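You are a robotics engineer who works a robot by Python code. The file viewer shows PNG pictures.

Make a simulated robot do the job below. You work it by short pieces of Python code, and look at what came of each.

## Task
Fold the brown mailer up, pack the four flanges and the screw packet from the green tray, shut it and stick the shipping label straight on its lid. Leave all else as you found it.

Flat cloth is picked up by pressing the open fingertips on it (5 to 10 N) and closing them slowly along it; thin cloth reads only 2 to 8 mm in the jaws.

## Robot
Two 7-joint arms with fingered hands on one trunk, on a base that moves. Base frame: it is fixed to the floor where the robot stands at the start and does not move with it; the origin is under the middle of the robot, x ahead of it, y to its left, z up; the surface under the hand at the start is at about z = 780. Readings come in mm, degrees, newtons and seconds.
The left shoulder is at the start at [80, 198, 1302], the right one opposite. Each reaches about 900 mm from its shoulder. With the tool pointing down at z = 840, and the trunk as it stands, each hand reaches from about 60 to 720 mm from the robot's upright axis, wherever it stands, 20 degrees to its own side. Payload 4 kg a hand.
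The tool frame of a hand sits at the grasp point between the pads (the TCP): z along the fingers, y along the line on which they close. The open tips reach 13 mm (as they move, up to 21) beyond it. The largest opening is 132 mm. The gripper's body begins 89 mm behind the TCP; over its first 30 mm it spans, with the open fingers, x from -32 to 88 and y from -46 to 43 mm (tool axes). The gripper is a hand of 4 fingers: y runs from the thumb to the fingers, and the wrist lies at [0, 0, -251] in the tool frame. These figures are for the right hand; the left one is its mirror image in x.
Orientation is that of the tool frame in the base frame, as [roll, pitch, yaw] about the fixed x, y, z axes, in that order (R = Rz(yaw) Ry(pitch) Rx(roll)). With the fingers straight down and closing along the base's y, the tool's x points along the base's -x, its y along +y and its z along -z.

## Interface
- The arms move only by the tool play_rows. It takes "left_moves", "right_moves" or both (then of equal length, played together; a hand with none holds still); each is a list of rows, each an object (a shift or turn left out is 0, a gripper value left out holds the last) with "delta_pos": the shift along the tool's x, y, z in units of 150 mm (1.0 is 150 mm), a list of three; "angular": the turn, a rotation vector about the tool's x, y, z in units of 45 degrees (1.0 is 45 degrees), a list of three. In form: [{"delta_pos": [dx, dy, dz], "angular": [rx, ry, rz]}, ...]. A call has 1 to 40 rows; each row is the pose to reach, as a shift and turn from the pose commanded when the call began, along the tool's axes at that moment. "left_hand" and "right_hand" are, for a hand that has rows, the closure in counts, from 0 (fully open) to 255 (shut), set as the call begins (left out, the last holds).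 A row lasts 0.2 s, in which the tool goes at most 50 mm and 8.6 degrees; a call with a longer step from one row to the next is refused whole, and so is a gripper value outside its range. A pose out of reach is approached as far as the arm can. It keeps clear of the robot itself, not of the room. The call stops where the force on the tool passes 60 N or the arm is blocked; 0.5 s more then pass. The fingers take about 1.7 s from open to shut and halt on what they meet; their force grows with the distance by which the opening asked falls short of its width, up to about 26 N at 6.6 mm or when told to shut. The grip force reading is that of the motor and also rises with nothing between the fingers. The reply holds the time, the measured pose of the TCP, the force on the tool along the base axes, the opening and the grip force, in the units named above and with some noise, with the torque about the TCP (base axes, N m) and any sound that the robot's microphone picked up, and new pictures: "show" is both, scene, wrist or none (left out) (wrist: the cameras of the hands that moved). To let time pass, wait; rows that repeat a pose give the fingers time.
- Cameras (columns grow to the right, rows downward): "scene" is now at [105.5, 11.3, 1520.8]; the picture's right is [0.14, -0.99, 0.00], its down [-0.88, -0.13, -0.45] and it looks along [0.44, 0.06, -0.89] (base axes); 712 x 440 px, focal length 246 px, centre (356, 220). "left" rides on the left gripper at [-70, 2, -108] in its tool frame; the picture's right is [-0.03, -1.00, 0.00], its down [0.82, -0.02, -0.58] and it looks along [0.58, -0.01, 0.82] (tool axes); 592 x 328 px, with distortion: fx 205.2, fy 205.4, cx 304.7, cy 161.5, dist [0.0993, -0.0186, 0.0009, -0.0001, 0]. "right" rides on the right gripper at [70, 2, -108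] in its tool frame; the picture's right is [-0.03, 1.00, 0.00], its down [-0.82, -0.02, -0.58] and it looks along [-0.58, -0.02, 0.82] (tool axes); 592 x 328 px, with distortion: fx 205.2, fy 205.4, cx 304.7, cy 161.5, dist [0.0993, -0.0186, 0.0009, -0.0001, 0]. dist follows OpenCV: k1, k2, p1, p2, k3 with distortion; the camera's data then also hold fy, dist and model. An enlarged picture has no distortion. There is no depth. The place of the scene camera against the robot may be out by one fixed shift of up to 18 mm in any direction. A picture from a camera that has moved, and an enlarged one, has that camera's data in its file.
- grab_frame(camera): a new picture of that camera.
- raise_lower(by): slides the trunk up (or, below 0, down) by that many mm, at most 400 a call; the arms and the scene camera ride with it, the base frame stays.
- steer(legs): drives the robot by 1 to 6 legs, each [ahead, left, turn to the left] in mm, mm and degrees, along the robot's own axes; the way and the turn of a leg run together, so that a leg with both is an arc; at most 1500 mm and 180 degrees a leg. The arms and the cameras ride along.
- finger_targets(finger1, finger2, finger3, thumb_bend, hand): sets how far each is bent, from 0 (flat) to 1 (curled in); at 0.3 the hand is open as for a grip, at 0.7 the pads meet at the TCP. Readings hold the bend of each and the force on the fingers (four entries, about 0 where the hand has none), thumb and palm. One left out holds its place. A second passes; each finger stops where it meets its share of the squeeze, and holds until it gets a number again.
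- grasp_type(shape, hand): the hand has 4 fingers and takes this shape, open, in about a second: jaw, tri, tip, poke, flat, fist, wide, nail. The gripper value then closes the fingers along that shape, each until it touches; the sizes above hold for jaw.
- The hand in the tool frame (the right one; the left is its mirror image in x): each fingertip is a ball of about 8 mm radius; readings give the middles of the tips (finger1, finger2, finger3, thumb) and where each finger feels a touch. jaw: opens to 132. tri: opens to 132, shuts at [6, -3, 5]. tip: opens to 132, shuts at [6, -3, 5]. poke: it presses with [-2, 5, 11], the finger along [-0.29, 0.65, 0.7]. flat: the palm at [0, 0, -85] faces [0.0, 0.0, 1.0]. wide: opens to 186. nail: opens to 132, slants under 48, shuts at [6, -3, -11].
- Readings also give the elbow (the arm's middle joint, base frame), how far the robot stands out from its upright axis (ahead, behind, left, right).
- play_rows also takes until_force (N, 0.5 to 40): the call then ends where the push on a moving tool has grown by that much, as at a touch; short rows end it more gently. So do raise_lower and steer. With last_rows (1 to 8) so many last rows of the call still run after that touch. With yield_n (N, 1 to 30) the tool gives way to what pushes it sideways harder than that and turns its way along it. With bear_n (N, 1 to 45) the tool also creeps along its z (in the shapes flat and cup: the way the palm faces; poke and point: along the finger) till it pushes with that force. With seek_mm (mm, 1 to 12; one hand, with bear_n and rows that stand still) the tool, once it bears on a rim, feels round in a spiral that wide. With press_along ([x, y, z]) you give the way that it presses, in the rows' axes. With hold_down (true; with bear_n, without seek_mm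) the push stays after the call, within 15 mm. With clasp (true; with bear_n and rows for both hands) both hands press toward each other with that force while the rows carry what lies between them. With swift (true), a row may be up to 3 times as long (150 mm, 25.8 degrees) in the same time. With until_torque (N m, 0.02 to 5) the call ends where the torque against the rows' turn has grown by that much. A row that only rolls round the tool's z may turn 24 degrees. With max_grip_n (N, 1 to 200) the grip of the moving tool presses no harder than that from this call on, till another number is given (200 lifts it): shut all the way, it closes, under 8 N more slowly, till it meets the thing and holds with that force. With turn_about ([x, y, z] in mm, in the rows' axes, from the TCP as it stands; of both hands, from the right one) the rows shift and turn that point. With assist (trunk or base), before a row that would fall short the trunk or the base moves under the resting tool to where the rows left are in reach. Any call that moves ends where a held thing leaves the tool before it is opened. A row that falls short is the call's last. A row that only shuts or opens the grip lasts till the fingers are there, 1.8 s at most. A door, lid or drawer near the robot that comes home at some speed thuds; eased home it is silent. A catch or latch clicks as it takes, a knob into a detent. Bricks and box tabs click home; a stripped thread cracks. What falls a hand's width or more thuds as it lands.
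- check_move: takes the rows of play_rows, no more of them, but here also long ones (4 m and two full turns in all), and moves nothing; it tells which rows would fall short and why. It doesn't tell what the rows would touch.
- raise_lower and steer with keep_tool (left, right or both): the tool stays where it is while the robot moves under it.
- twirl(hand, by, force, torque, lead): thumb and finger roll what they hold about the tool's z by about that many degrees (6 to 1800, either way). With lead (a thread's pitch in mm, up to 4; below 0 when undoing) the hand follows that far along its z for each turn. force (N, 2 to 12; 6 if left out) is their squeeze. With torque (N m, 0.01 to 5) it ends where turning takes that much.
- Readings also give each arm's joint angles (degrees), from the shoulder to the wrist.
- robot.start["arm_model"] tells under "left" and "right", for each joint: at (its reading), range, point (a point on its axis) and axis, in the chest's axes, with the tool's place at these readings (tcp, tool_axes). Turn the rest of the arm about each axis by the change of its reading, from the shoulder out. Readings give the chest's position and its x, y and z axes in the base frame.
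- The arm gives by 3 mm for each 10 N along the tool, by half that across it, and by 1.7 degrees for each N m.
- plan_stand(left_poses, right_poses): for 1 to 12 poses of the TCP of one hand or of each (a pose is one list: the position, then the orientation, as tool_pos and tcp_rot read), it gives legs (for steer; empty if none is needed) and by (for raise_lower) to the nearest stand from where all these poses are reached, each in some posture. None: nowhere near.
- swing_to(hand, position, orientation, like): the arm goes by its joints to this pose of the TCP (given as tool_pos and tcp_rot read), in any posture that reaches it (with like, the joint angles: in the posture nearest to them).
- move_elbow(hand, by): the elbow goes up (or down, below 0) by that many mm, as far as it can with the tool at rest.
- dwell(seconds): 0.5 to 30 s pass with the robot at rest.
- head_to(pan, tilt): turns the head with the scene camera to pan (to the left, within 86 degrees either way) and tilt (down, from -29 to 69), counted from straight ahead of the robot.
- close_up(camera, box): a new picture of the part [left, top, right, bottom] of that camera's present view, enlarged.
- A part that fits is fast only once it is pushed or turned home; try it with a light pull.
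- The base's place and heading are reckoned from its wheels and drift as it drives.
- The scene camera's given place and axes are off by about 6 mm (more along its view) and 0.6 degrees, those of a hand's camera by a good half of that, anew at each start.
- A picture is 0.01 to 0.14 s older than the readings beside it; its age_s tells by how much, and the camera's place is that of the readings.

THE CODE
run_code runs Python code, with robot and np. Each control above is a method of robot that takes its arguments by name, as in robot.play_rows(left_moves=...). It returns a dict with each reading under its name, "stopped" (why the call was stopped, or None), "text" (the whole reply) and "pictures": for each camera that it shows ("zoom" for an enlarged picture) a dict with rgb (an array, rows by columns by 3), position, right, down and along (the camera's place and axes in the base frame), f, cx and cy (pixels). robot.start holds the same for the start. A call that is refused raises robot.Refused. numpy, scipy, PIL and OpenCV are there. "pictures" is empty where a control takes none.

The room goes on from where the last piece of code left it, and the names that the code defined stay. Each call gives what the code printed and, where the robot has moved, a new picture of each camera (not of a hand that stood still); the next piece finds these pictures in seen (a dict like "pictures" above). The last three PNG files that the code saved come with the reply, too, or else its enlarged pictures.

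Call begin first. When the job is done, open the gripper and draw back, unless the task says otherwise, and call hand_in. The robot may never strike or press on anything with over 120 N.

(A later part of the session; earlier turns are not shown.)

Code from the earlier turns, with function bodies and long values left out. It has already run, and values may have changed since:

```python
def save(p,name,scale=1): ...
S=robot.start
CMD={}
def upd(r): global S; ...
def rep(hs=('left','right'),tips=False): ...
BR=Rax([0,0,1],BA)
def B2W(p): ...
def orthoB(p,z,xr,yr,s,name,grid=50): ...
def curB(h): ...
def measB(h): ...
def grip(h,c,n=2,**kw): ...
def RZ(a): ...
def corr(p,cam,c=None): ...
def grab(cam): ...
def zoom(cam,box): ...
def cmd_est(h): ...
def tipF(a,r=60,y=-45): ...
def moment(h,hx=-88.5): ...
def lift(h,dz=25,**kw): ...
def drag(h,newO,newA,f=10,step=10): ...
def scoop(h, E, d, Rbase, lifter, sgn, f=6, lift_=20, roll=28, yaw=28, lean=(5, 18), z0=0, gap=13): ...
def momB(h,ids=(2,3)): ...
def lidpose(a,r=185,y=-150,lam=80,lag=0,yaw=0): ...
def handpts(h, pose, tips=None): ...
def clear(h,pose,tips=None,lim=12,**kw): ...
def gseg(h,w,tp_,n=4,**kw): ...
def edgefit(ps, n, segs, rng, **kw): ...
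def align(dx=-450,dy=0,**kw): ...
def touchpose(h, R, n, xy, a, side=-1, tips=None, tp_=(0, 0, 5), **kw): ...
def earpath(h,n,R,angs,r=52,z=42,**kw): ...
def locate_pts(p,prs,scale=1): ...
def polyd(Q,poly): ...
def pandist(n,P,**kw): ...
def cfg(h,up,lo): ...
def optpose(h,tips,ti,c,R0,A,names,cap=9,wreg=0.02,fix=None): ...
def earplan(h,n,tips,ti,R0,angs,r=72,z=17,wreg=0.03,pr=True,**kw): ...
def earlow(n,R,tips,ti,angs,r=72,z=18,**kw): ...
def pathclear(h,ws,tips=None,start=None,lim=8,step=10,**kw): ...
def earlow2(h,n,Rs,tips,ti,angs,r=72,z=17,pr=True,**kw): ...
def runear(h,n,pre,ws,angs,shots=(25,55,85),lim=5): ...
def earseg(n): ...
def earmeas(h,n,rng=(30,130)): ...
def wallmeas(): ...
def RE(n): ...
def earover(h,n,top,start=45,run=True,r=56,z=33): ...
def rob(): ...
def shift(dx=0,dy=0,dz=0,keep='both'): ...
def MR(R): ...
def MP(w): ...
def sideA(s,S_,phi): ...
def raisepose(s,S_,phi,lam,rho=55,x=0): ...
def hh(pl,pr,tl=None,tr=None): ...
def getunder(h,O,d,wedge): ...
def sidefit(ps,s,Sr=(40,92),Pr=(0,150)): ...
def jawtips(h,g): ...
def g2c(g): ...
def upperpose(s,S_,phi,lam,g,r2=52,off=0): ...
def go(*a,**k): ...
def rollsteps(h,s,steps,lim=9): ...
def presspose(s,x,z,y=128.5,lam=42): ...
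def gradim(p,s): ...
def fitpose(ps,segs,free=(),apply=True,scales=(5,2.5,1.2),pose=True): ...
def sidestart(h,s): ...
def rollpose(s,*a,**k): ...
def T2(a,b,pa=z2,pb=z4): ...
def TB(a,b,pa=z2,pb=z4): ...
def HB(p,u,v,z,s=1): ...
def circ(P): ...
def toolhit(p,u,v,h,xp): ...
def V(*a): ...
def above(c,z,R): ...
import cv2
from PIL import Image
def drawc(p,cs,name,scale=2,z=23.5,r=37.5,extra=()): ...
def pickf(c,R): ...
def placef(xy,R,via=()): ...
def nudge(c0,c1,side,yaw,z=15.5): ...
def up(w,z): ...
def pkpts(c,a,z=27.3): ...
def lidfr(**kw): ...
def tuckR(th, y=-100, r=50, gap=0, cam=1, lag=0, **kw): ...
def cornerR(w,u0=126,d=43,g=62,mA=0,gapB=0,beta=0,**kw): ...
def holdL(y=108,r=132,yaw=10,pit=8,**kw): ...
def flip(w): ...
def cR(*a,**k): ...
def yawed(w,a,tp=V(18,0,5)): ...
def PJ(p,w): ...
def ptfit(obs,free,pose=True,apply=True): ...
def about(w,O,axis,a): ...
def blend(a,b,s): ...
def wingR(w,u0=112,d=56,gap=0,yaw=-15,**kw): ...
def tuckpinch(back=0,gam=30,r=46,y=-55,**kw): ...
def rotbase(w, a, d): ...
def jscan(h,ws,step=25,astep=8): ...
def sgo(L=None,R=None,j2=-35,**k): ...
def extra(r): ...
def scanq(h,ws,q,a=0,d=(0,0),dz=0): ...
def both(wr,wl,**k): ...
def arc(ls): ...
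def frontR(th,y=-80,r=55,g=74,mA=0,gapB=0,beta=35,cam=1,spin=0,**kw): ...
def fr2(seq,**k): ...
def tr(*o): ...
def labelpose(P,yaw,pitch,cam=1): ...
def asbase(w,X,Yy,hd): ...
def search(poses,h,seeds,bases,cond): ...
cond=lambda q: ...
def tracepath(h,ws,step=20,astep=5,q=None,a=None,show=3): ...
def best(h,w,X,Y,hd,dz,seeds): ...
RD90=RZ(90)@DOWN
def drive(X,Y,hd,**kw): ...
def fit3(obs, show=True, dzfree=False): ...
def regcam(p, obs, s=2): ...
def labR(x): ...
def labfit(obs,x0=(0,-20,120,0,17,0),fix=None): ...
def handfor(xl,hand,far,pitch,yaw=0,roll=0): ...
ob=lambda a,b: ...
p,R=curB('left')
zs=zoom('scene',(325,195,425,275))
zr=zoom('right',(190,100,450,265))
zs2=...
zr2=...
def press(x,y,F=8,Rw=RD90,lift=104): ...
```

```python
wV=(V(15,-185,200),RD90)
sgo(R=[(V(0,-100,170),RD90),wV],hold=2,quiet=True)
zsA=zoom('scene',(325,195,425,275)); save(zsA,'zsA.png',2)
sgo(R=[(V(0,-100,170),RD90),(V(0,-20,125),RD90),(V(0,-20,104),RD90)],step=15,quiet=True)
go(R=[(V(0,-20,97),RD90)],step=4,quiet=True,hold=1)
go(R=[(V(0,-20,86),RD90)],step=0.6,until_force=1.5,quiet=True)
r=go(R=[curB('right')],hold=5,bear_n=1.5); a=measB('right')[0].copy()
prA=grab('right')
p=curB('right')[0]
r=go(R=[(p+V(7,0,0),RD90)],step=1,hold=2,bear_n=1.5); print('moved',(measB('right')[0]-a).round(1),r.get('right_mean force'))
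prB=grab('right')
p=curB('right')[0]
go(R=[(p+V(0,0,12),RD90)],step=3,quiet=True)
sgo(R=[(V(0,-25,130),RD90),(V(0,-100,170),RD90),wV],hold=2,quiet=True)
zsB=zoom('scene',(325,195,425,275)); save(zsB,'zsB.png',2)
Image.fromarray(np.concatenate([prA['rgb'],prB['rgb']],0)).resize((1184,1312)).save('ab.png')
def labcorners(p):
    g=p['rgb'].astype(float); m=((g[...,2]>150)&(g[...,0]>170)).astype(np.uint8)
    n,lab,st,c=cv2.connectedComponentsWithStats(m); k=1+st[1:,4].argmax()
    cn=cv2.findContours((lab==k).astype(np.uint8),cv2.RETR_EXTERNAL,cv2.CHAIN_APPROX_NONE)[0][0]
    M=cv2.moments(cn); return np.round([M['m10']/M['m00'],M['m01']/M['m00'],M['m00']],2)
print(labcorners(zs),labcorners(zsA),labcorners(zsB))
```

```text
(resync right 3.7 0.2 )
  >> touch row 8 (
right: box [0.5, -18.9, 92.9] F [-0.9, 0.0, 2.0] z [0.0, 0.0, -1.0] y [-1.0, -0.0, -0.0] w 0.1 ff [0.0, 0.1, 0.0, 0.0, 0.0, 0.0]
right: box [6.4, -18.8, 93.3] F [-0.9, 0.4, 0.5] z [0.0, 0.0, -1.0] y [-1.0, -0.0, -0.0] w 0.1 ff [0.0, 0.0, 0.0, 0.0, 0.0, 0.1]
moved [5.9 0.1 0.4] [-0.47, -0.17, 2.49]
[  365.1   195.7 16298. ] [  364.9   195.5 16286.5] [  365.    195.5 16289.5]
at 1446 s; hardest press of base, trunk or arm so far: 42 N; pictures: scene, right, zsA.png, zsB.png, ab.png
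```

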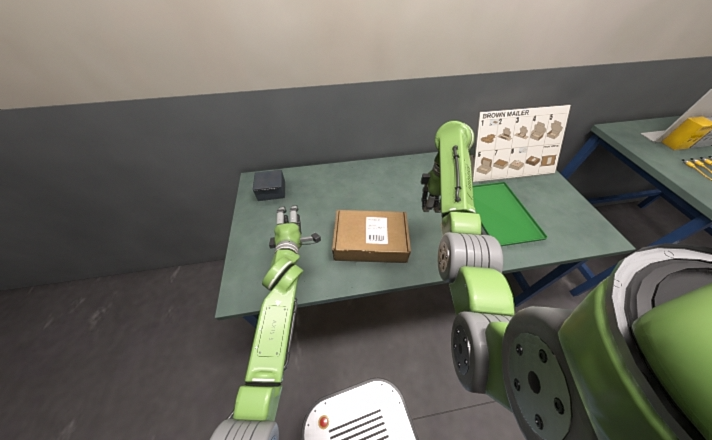

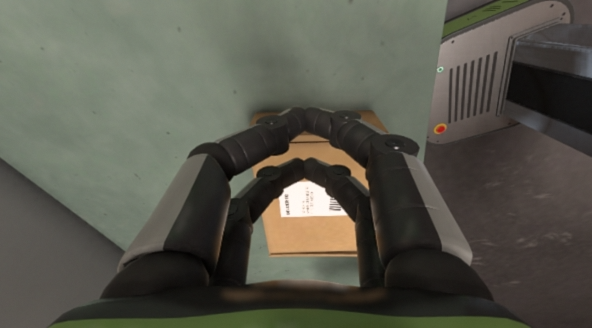

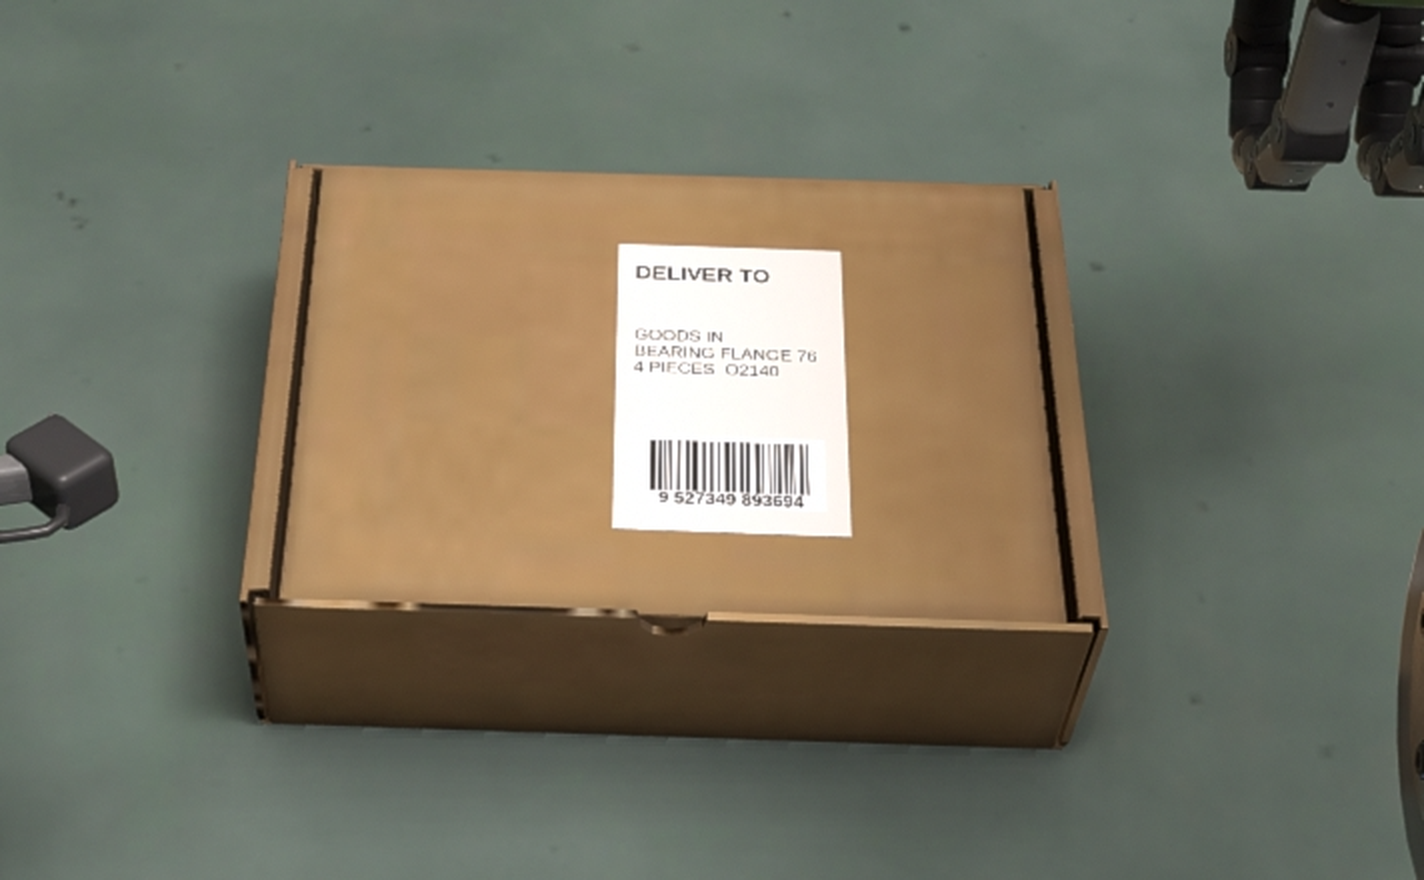

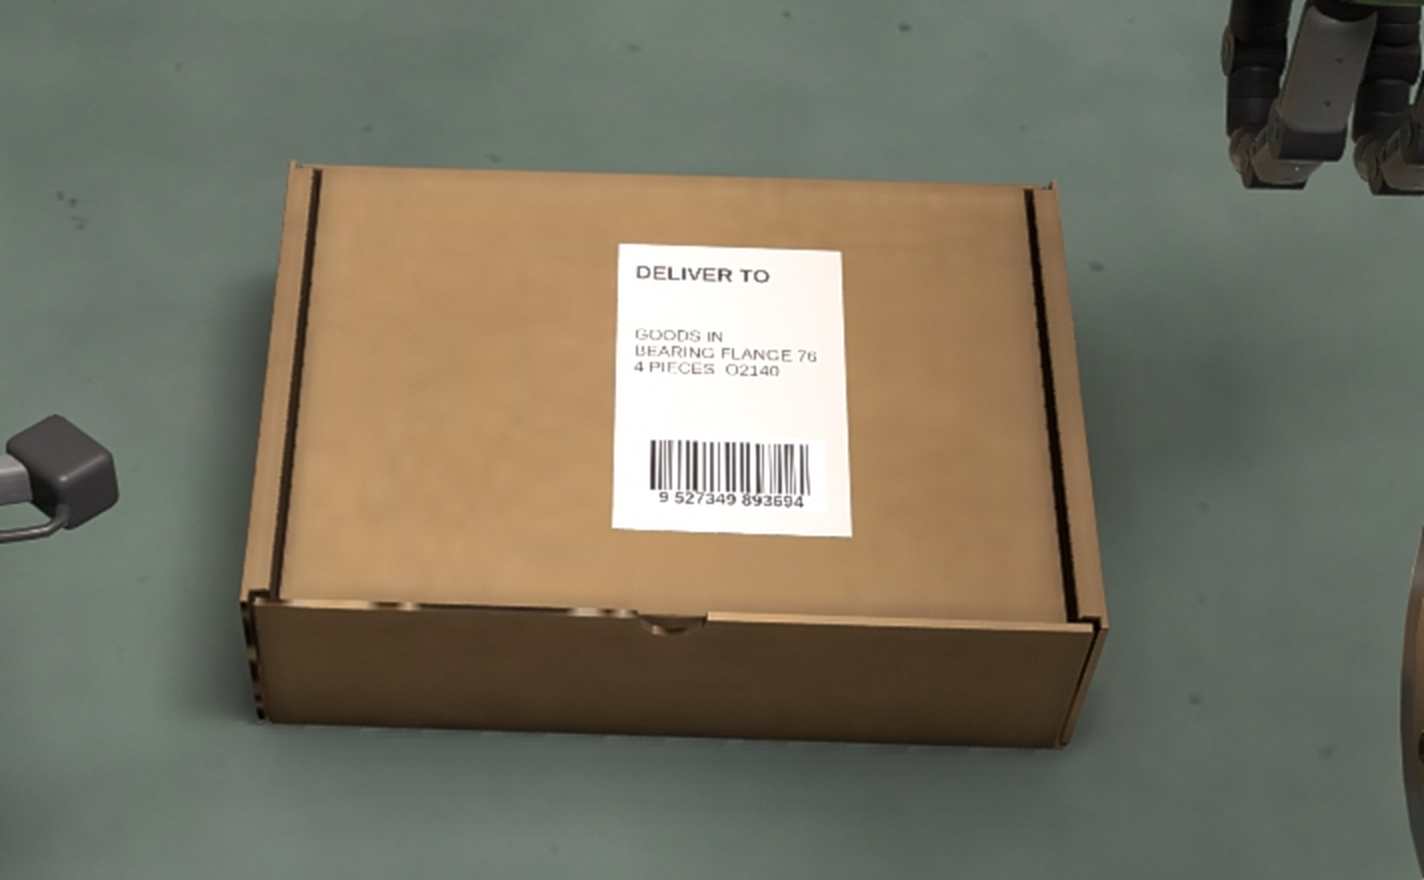

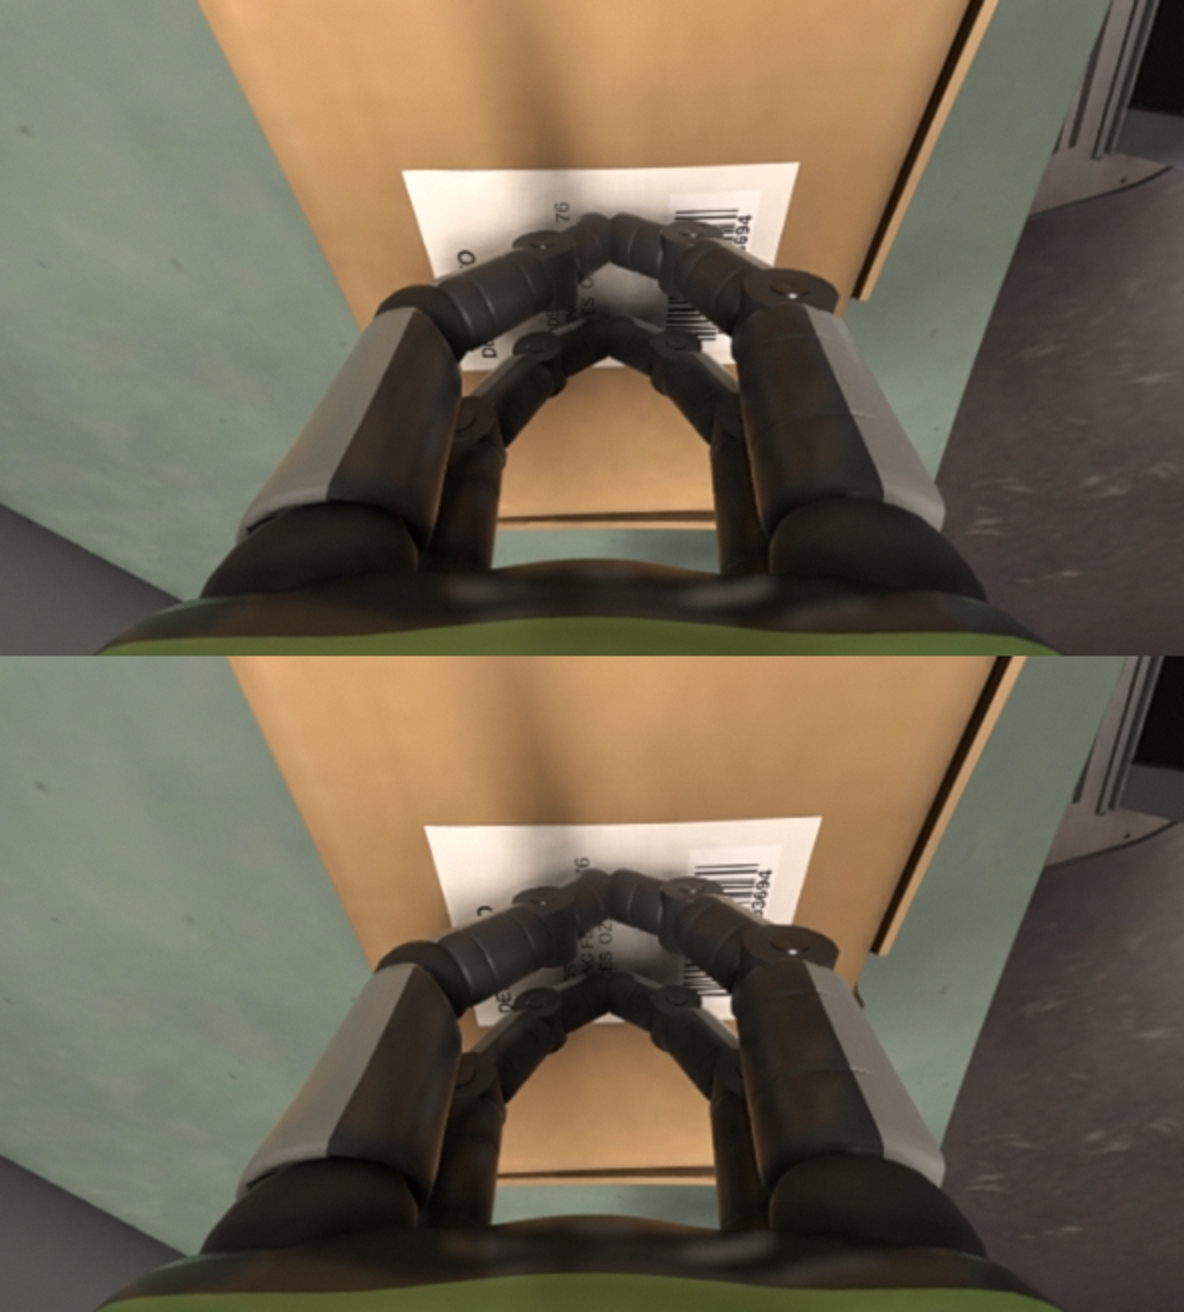

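```python
grip('left',0,n=4,max_grip_n=200); grip('right',0,n=4,max_grip_n=200)
rep(tips=True)
ps=grab('scene'); save(ps,'s.png',2)
p0=corr(robot.start['pictures']['scene'],'scene'); save(p0,'s0.png',2)
```

```text
left: box [-45.3, 259.3, 201.8] F [0.7, -0.9, -0.3] z [0.95, 0.17, -0.27] y [0.27, 0.05, 0.96] w 131.1 ff [0.0, 0.1, 0.0, 0.0, 0.1, 0.1]
   tips [[-17.8, 246.0, 271.7], [-24.4, 281.2, 271.3], [-63.4, 274.4, 129.1], [-57.5, 239.1, 128.1]] J [-19.9, -8.9, 23.7, 83.1, -15.9, -29.6, 31.7] elb [-592.2, 216.9, 266.1]
right: box [13.9, -186.4, 198.9] F [-0.4, 0.6, 0.7] z [0.0, 0.0, -1.0] y [-1.0, -0.0, -0.0] w 131.8 ff [0.0, 0.1, 0.0, 0.0, 0.0, 0.1]
   tips [[-59.4, -205.0, 192.4], [-60.0, -167.8, 192.3], [88.3, -168.6, 193.1], [87.8, -204.4, 194.3]] J [23.4, 18.6, 47.6, 42.3, 53.2, -138.8, -130.6] elb [-288.1, -167.6, 393.3]
at 1451 s; hardest press of base, trunk or arm so far: 42 N; pictures: scene, right, left, s.png, s0.png
```

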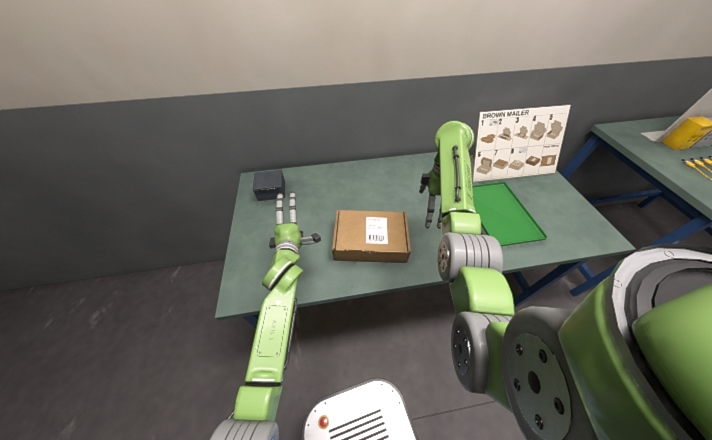

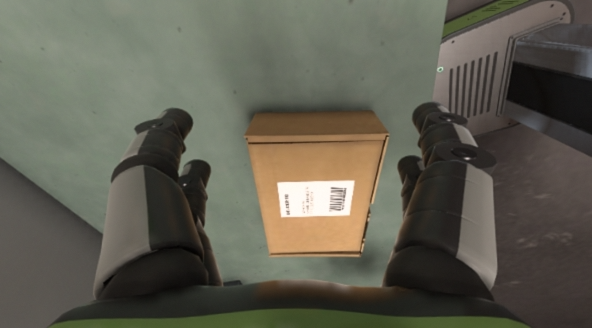

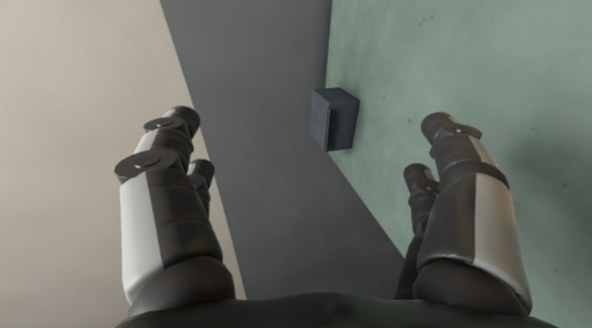

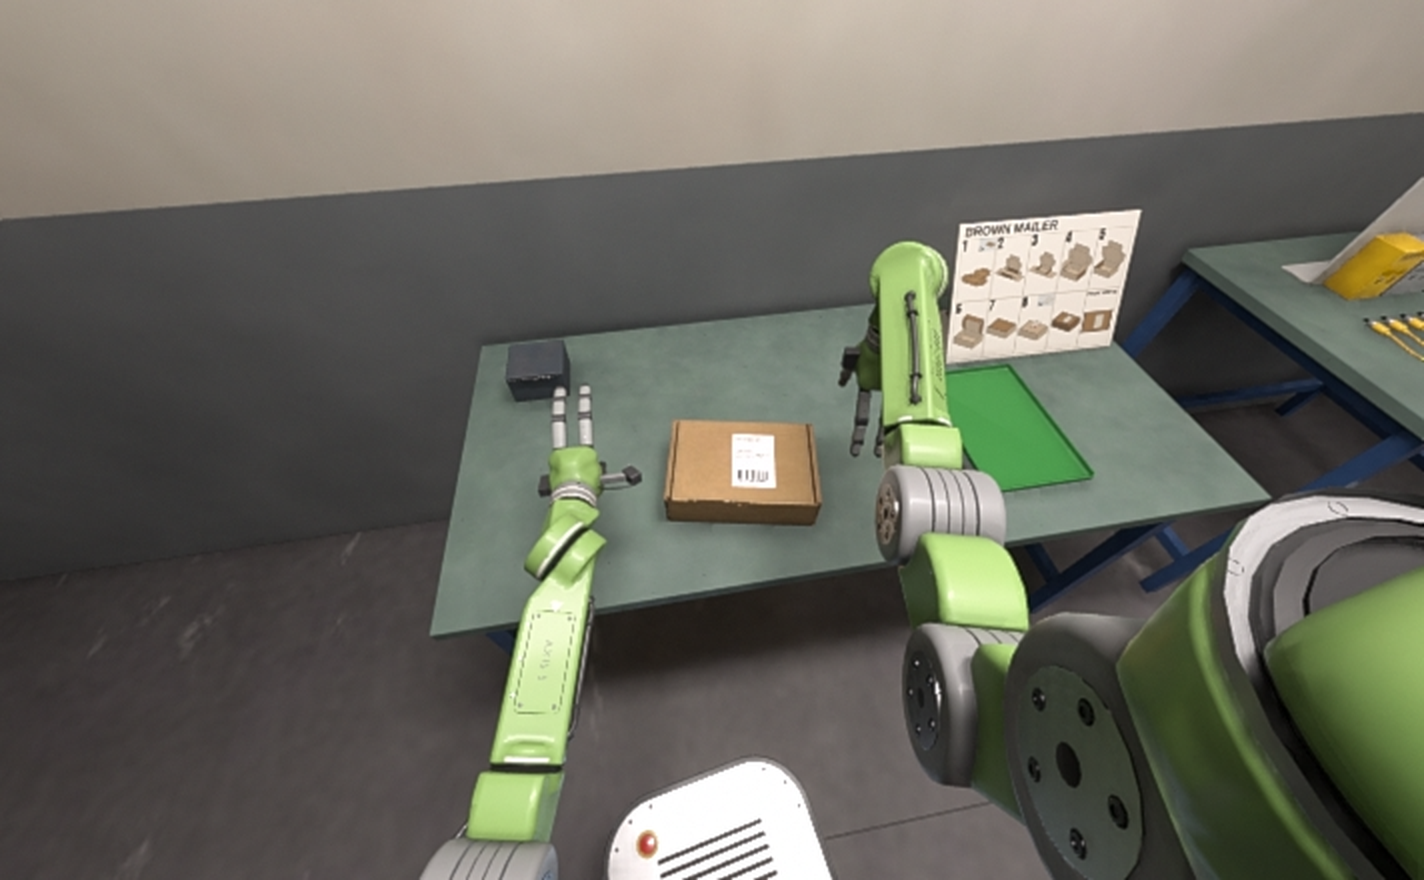

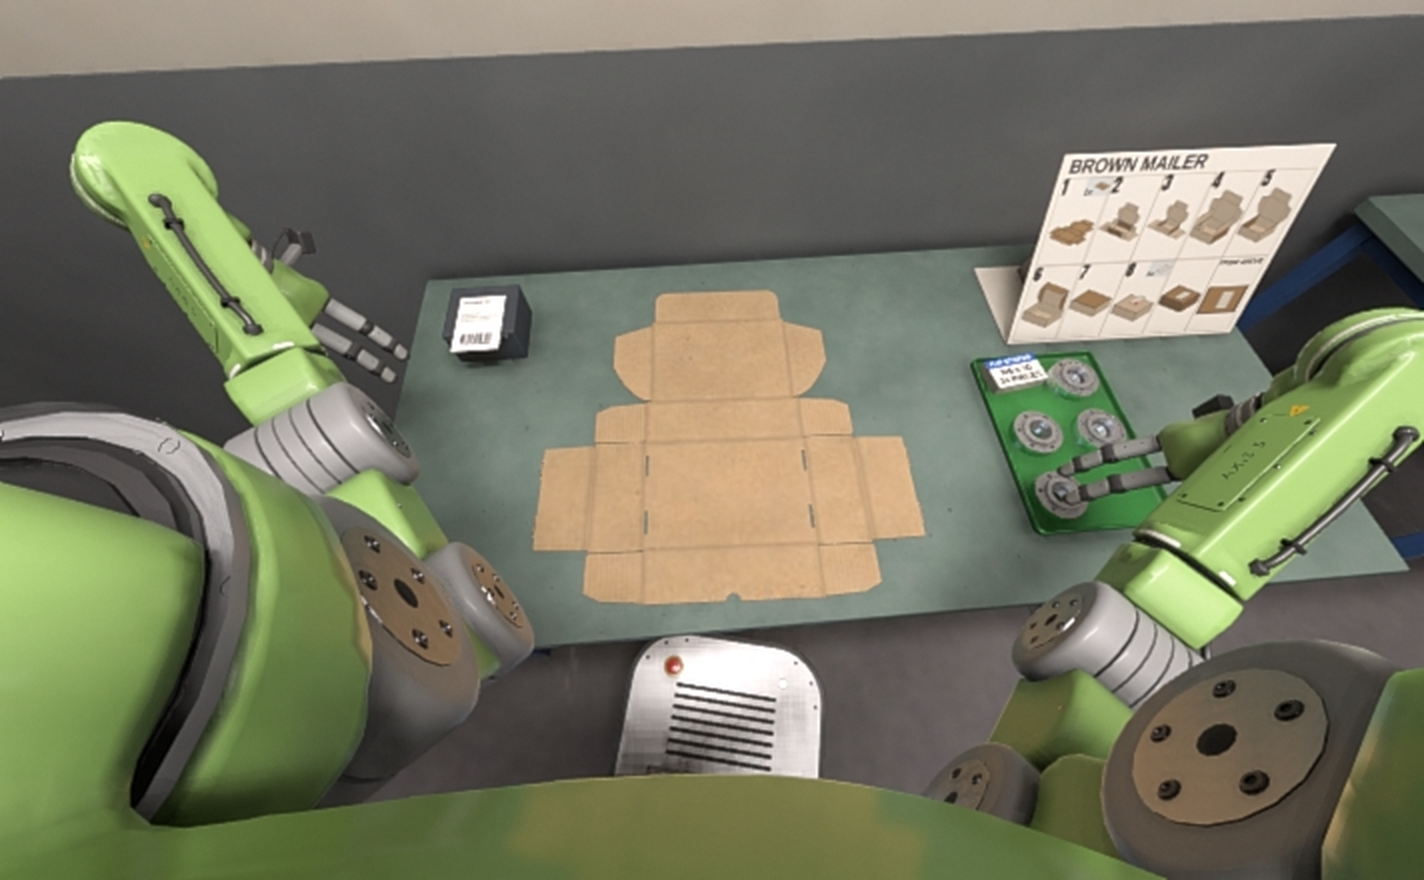

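```python
r=upd(robot.raise_lower(by=60)); print(r['stopped'],extra(r))
for h in CMD: CMD[h]=cmd_est(h)
d=RZ(-rob()[1])@V(-260,0,0)
r=upd(robot.steer(legs=[[float(d[0]),float(d[1]),0]])); print(r['stopped'],extra(r),rob())
for h in CMD: CMD[h]=cmd_est(h)
r=upd(robot.head_to(pan=-22,tilt=44))
r=upd(robot.dwell(seconds=5))
rep()
ps=grab('scene'); save(ps,'s.png',2)
a=orthoB(p0,3,(-330,560),(-950,620),0.6,None,grid=100); b=orthoB(ps,3,(-330,560),(-950,620),0.6,None,grid=100)
Image.fromarray(np.concatenate([np.array(a),np.array(b)],0)).save('o.png')
c=PJ(ps,B2W(V(0,0,50))); z=zoom('scene',(c[0]-50,c[1]-32,c[0]+50,c[1]+32)); save(z,'z.png',2)
```

```text
None 
None  ([-914.3, -0.9], np.float64(19.7), 1424)
left: box [-307.3, 260.6, 262.1] F [0.8, -0.5, 0.0] z [0.95, 0.17, -0.27] y [0.27, 0.05, 0.96] w 131.1 ff [0.0, 0.0, 0.0, 0.0, 0.0, 0.0]
right: box [-246.0, -186.1, 259.2] F [-0.3, 0.0, 0.6] z [0.0, 0.0, -1.0] y [-1.0, -0.0, -0.0] w 131.8 ff [0.0, 0.0, 0.0, 0.0, 0.0, 0.1]
at 1461 s; hardest press of base, trunk or arm so far: 42 N; pictures: scene, right, left, s.png, o.png, z.png
```

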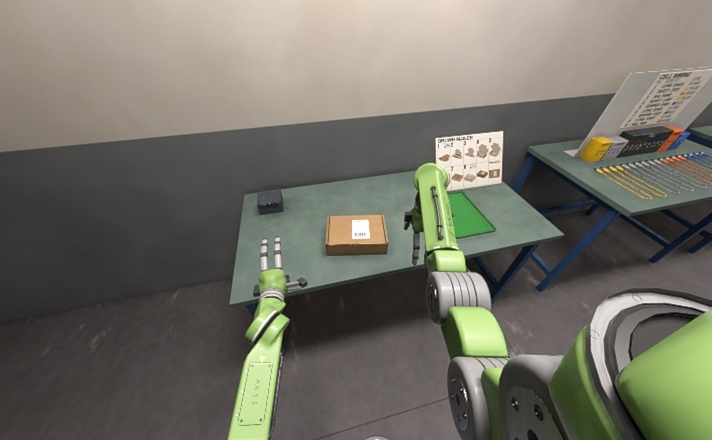

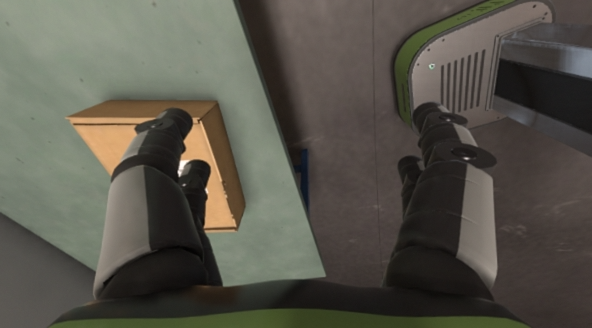

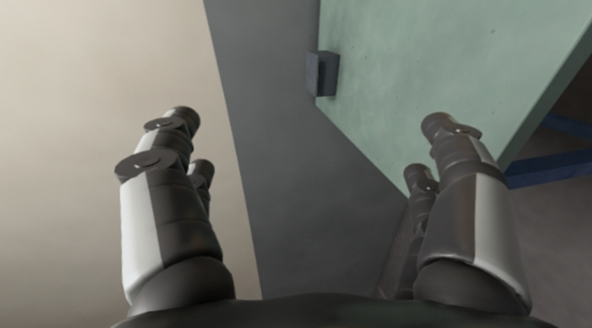

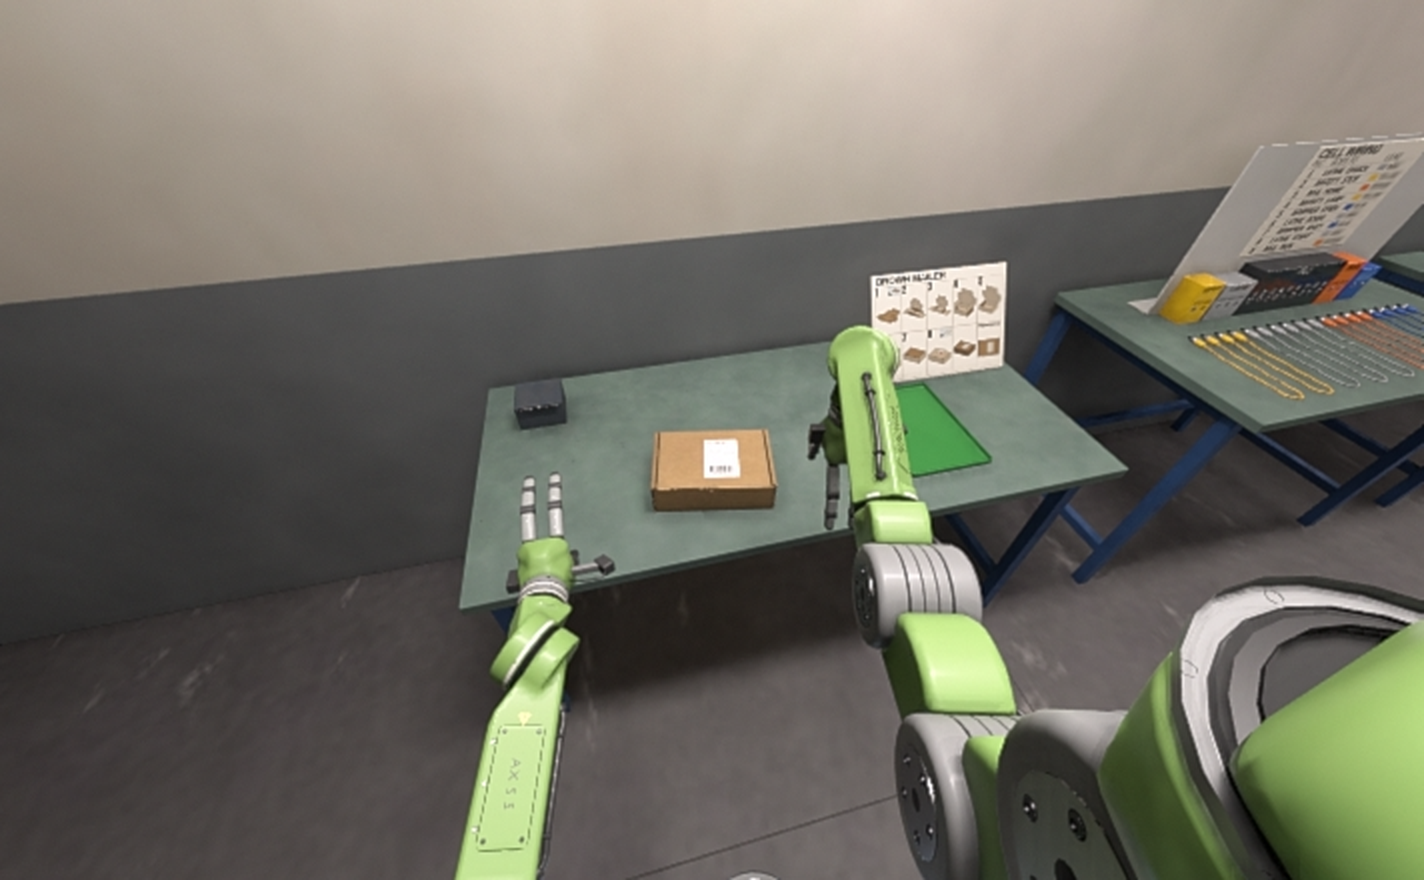

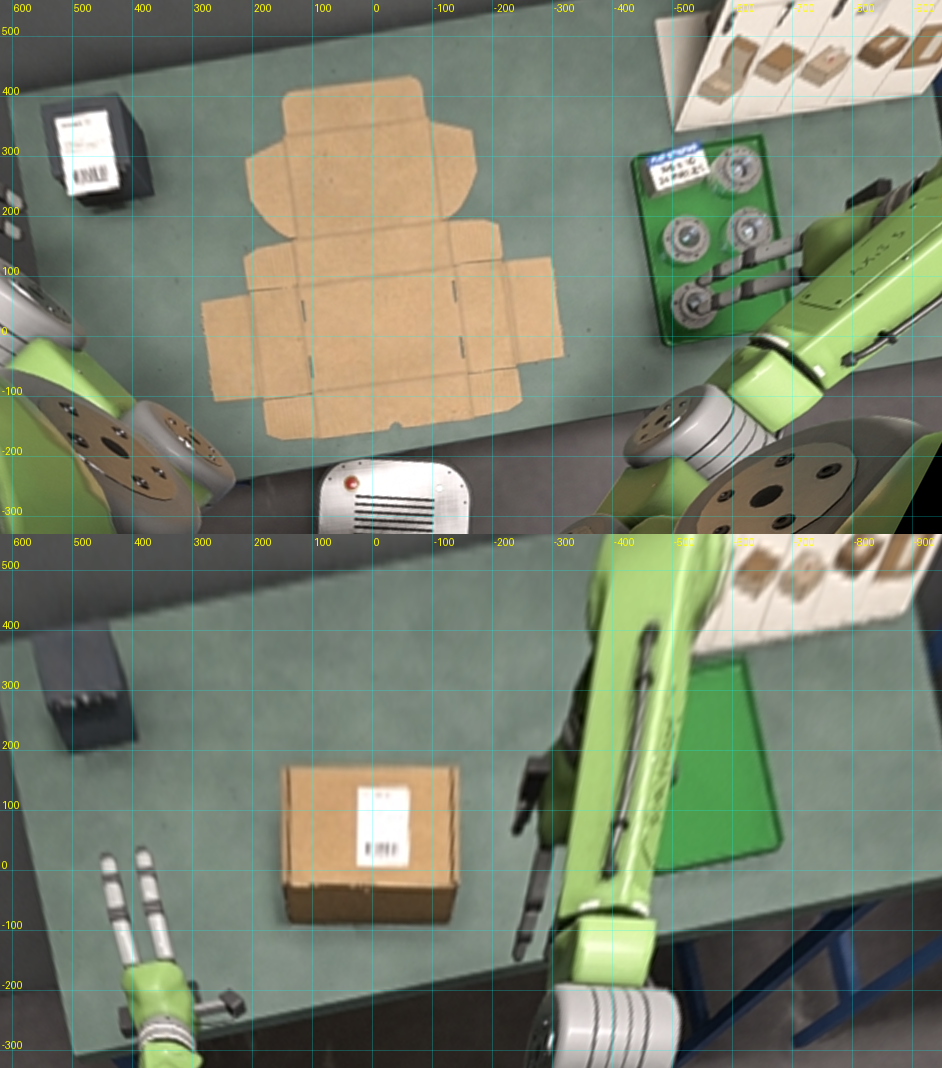

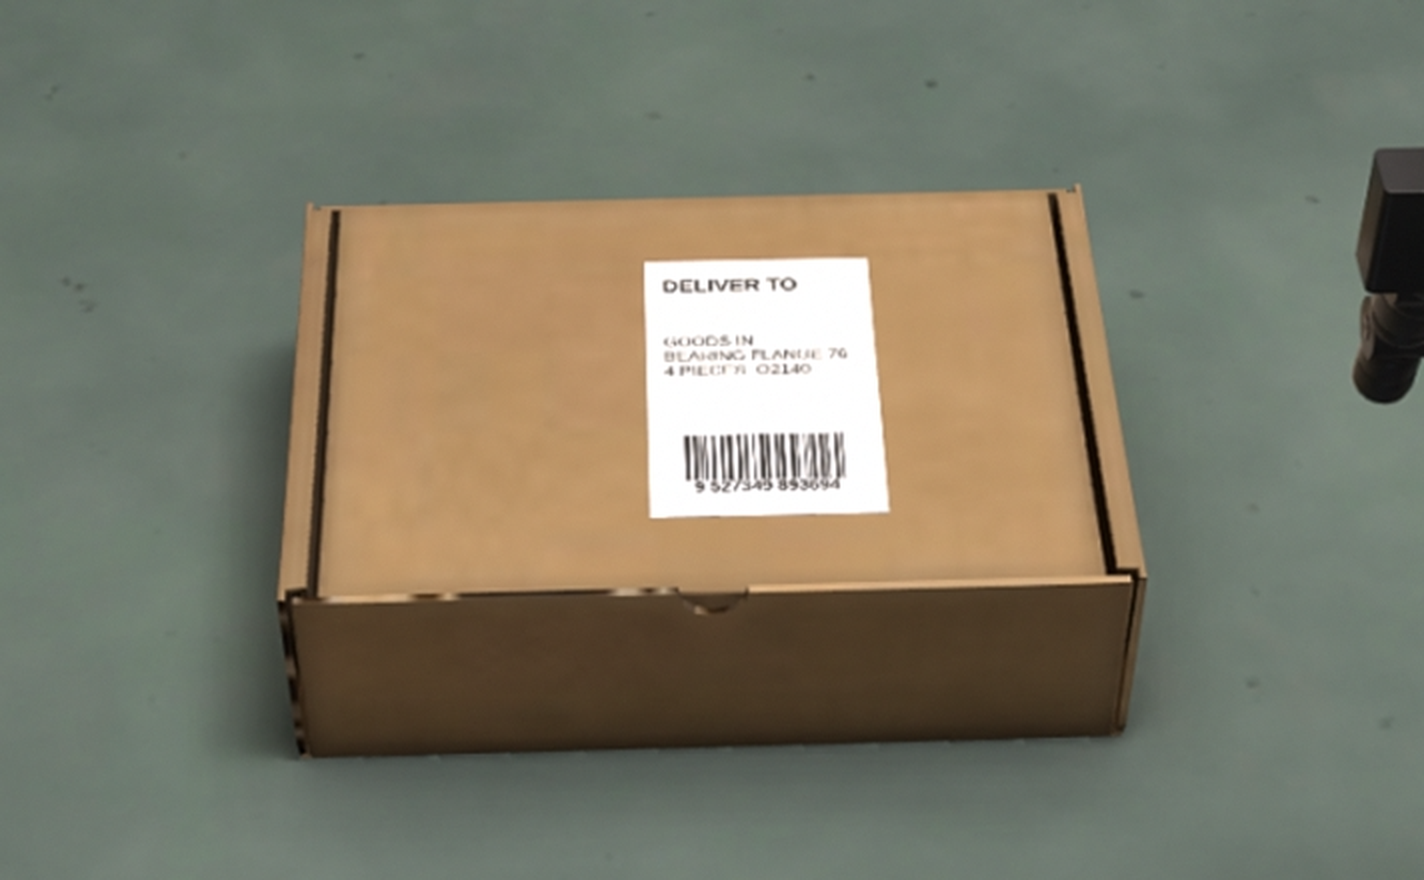

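Request:
hand_in()

```text
Handed in.
```

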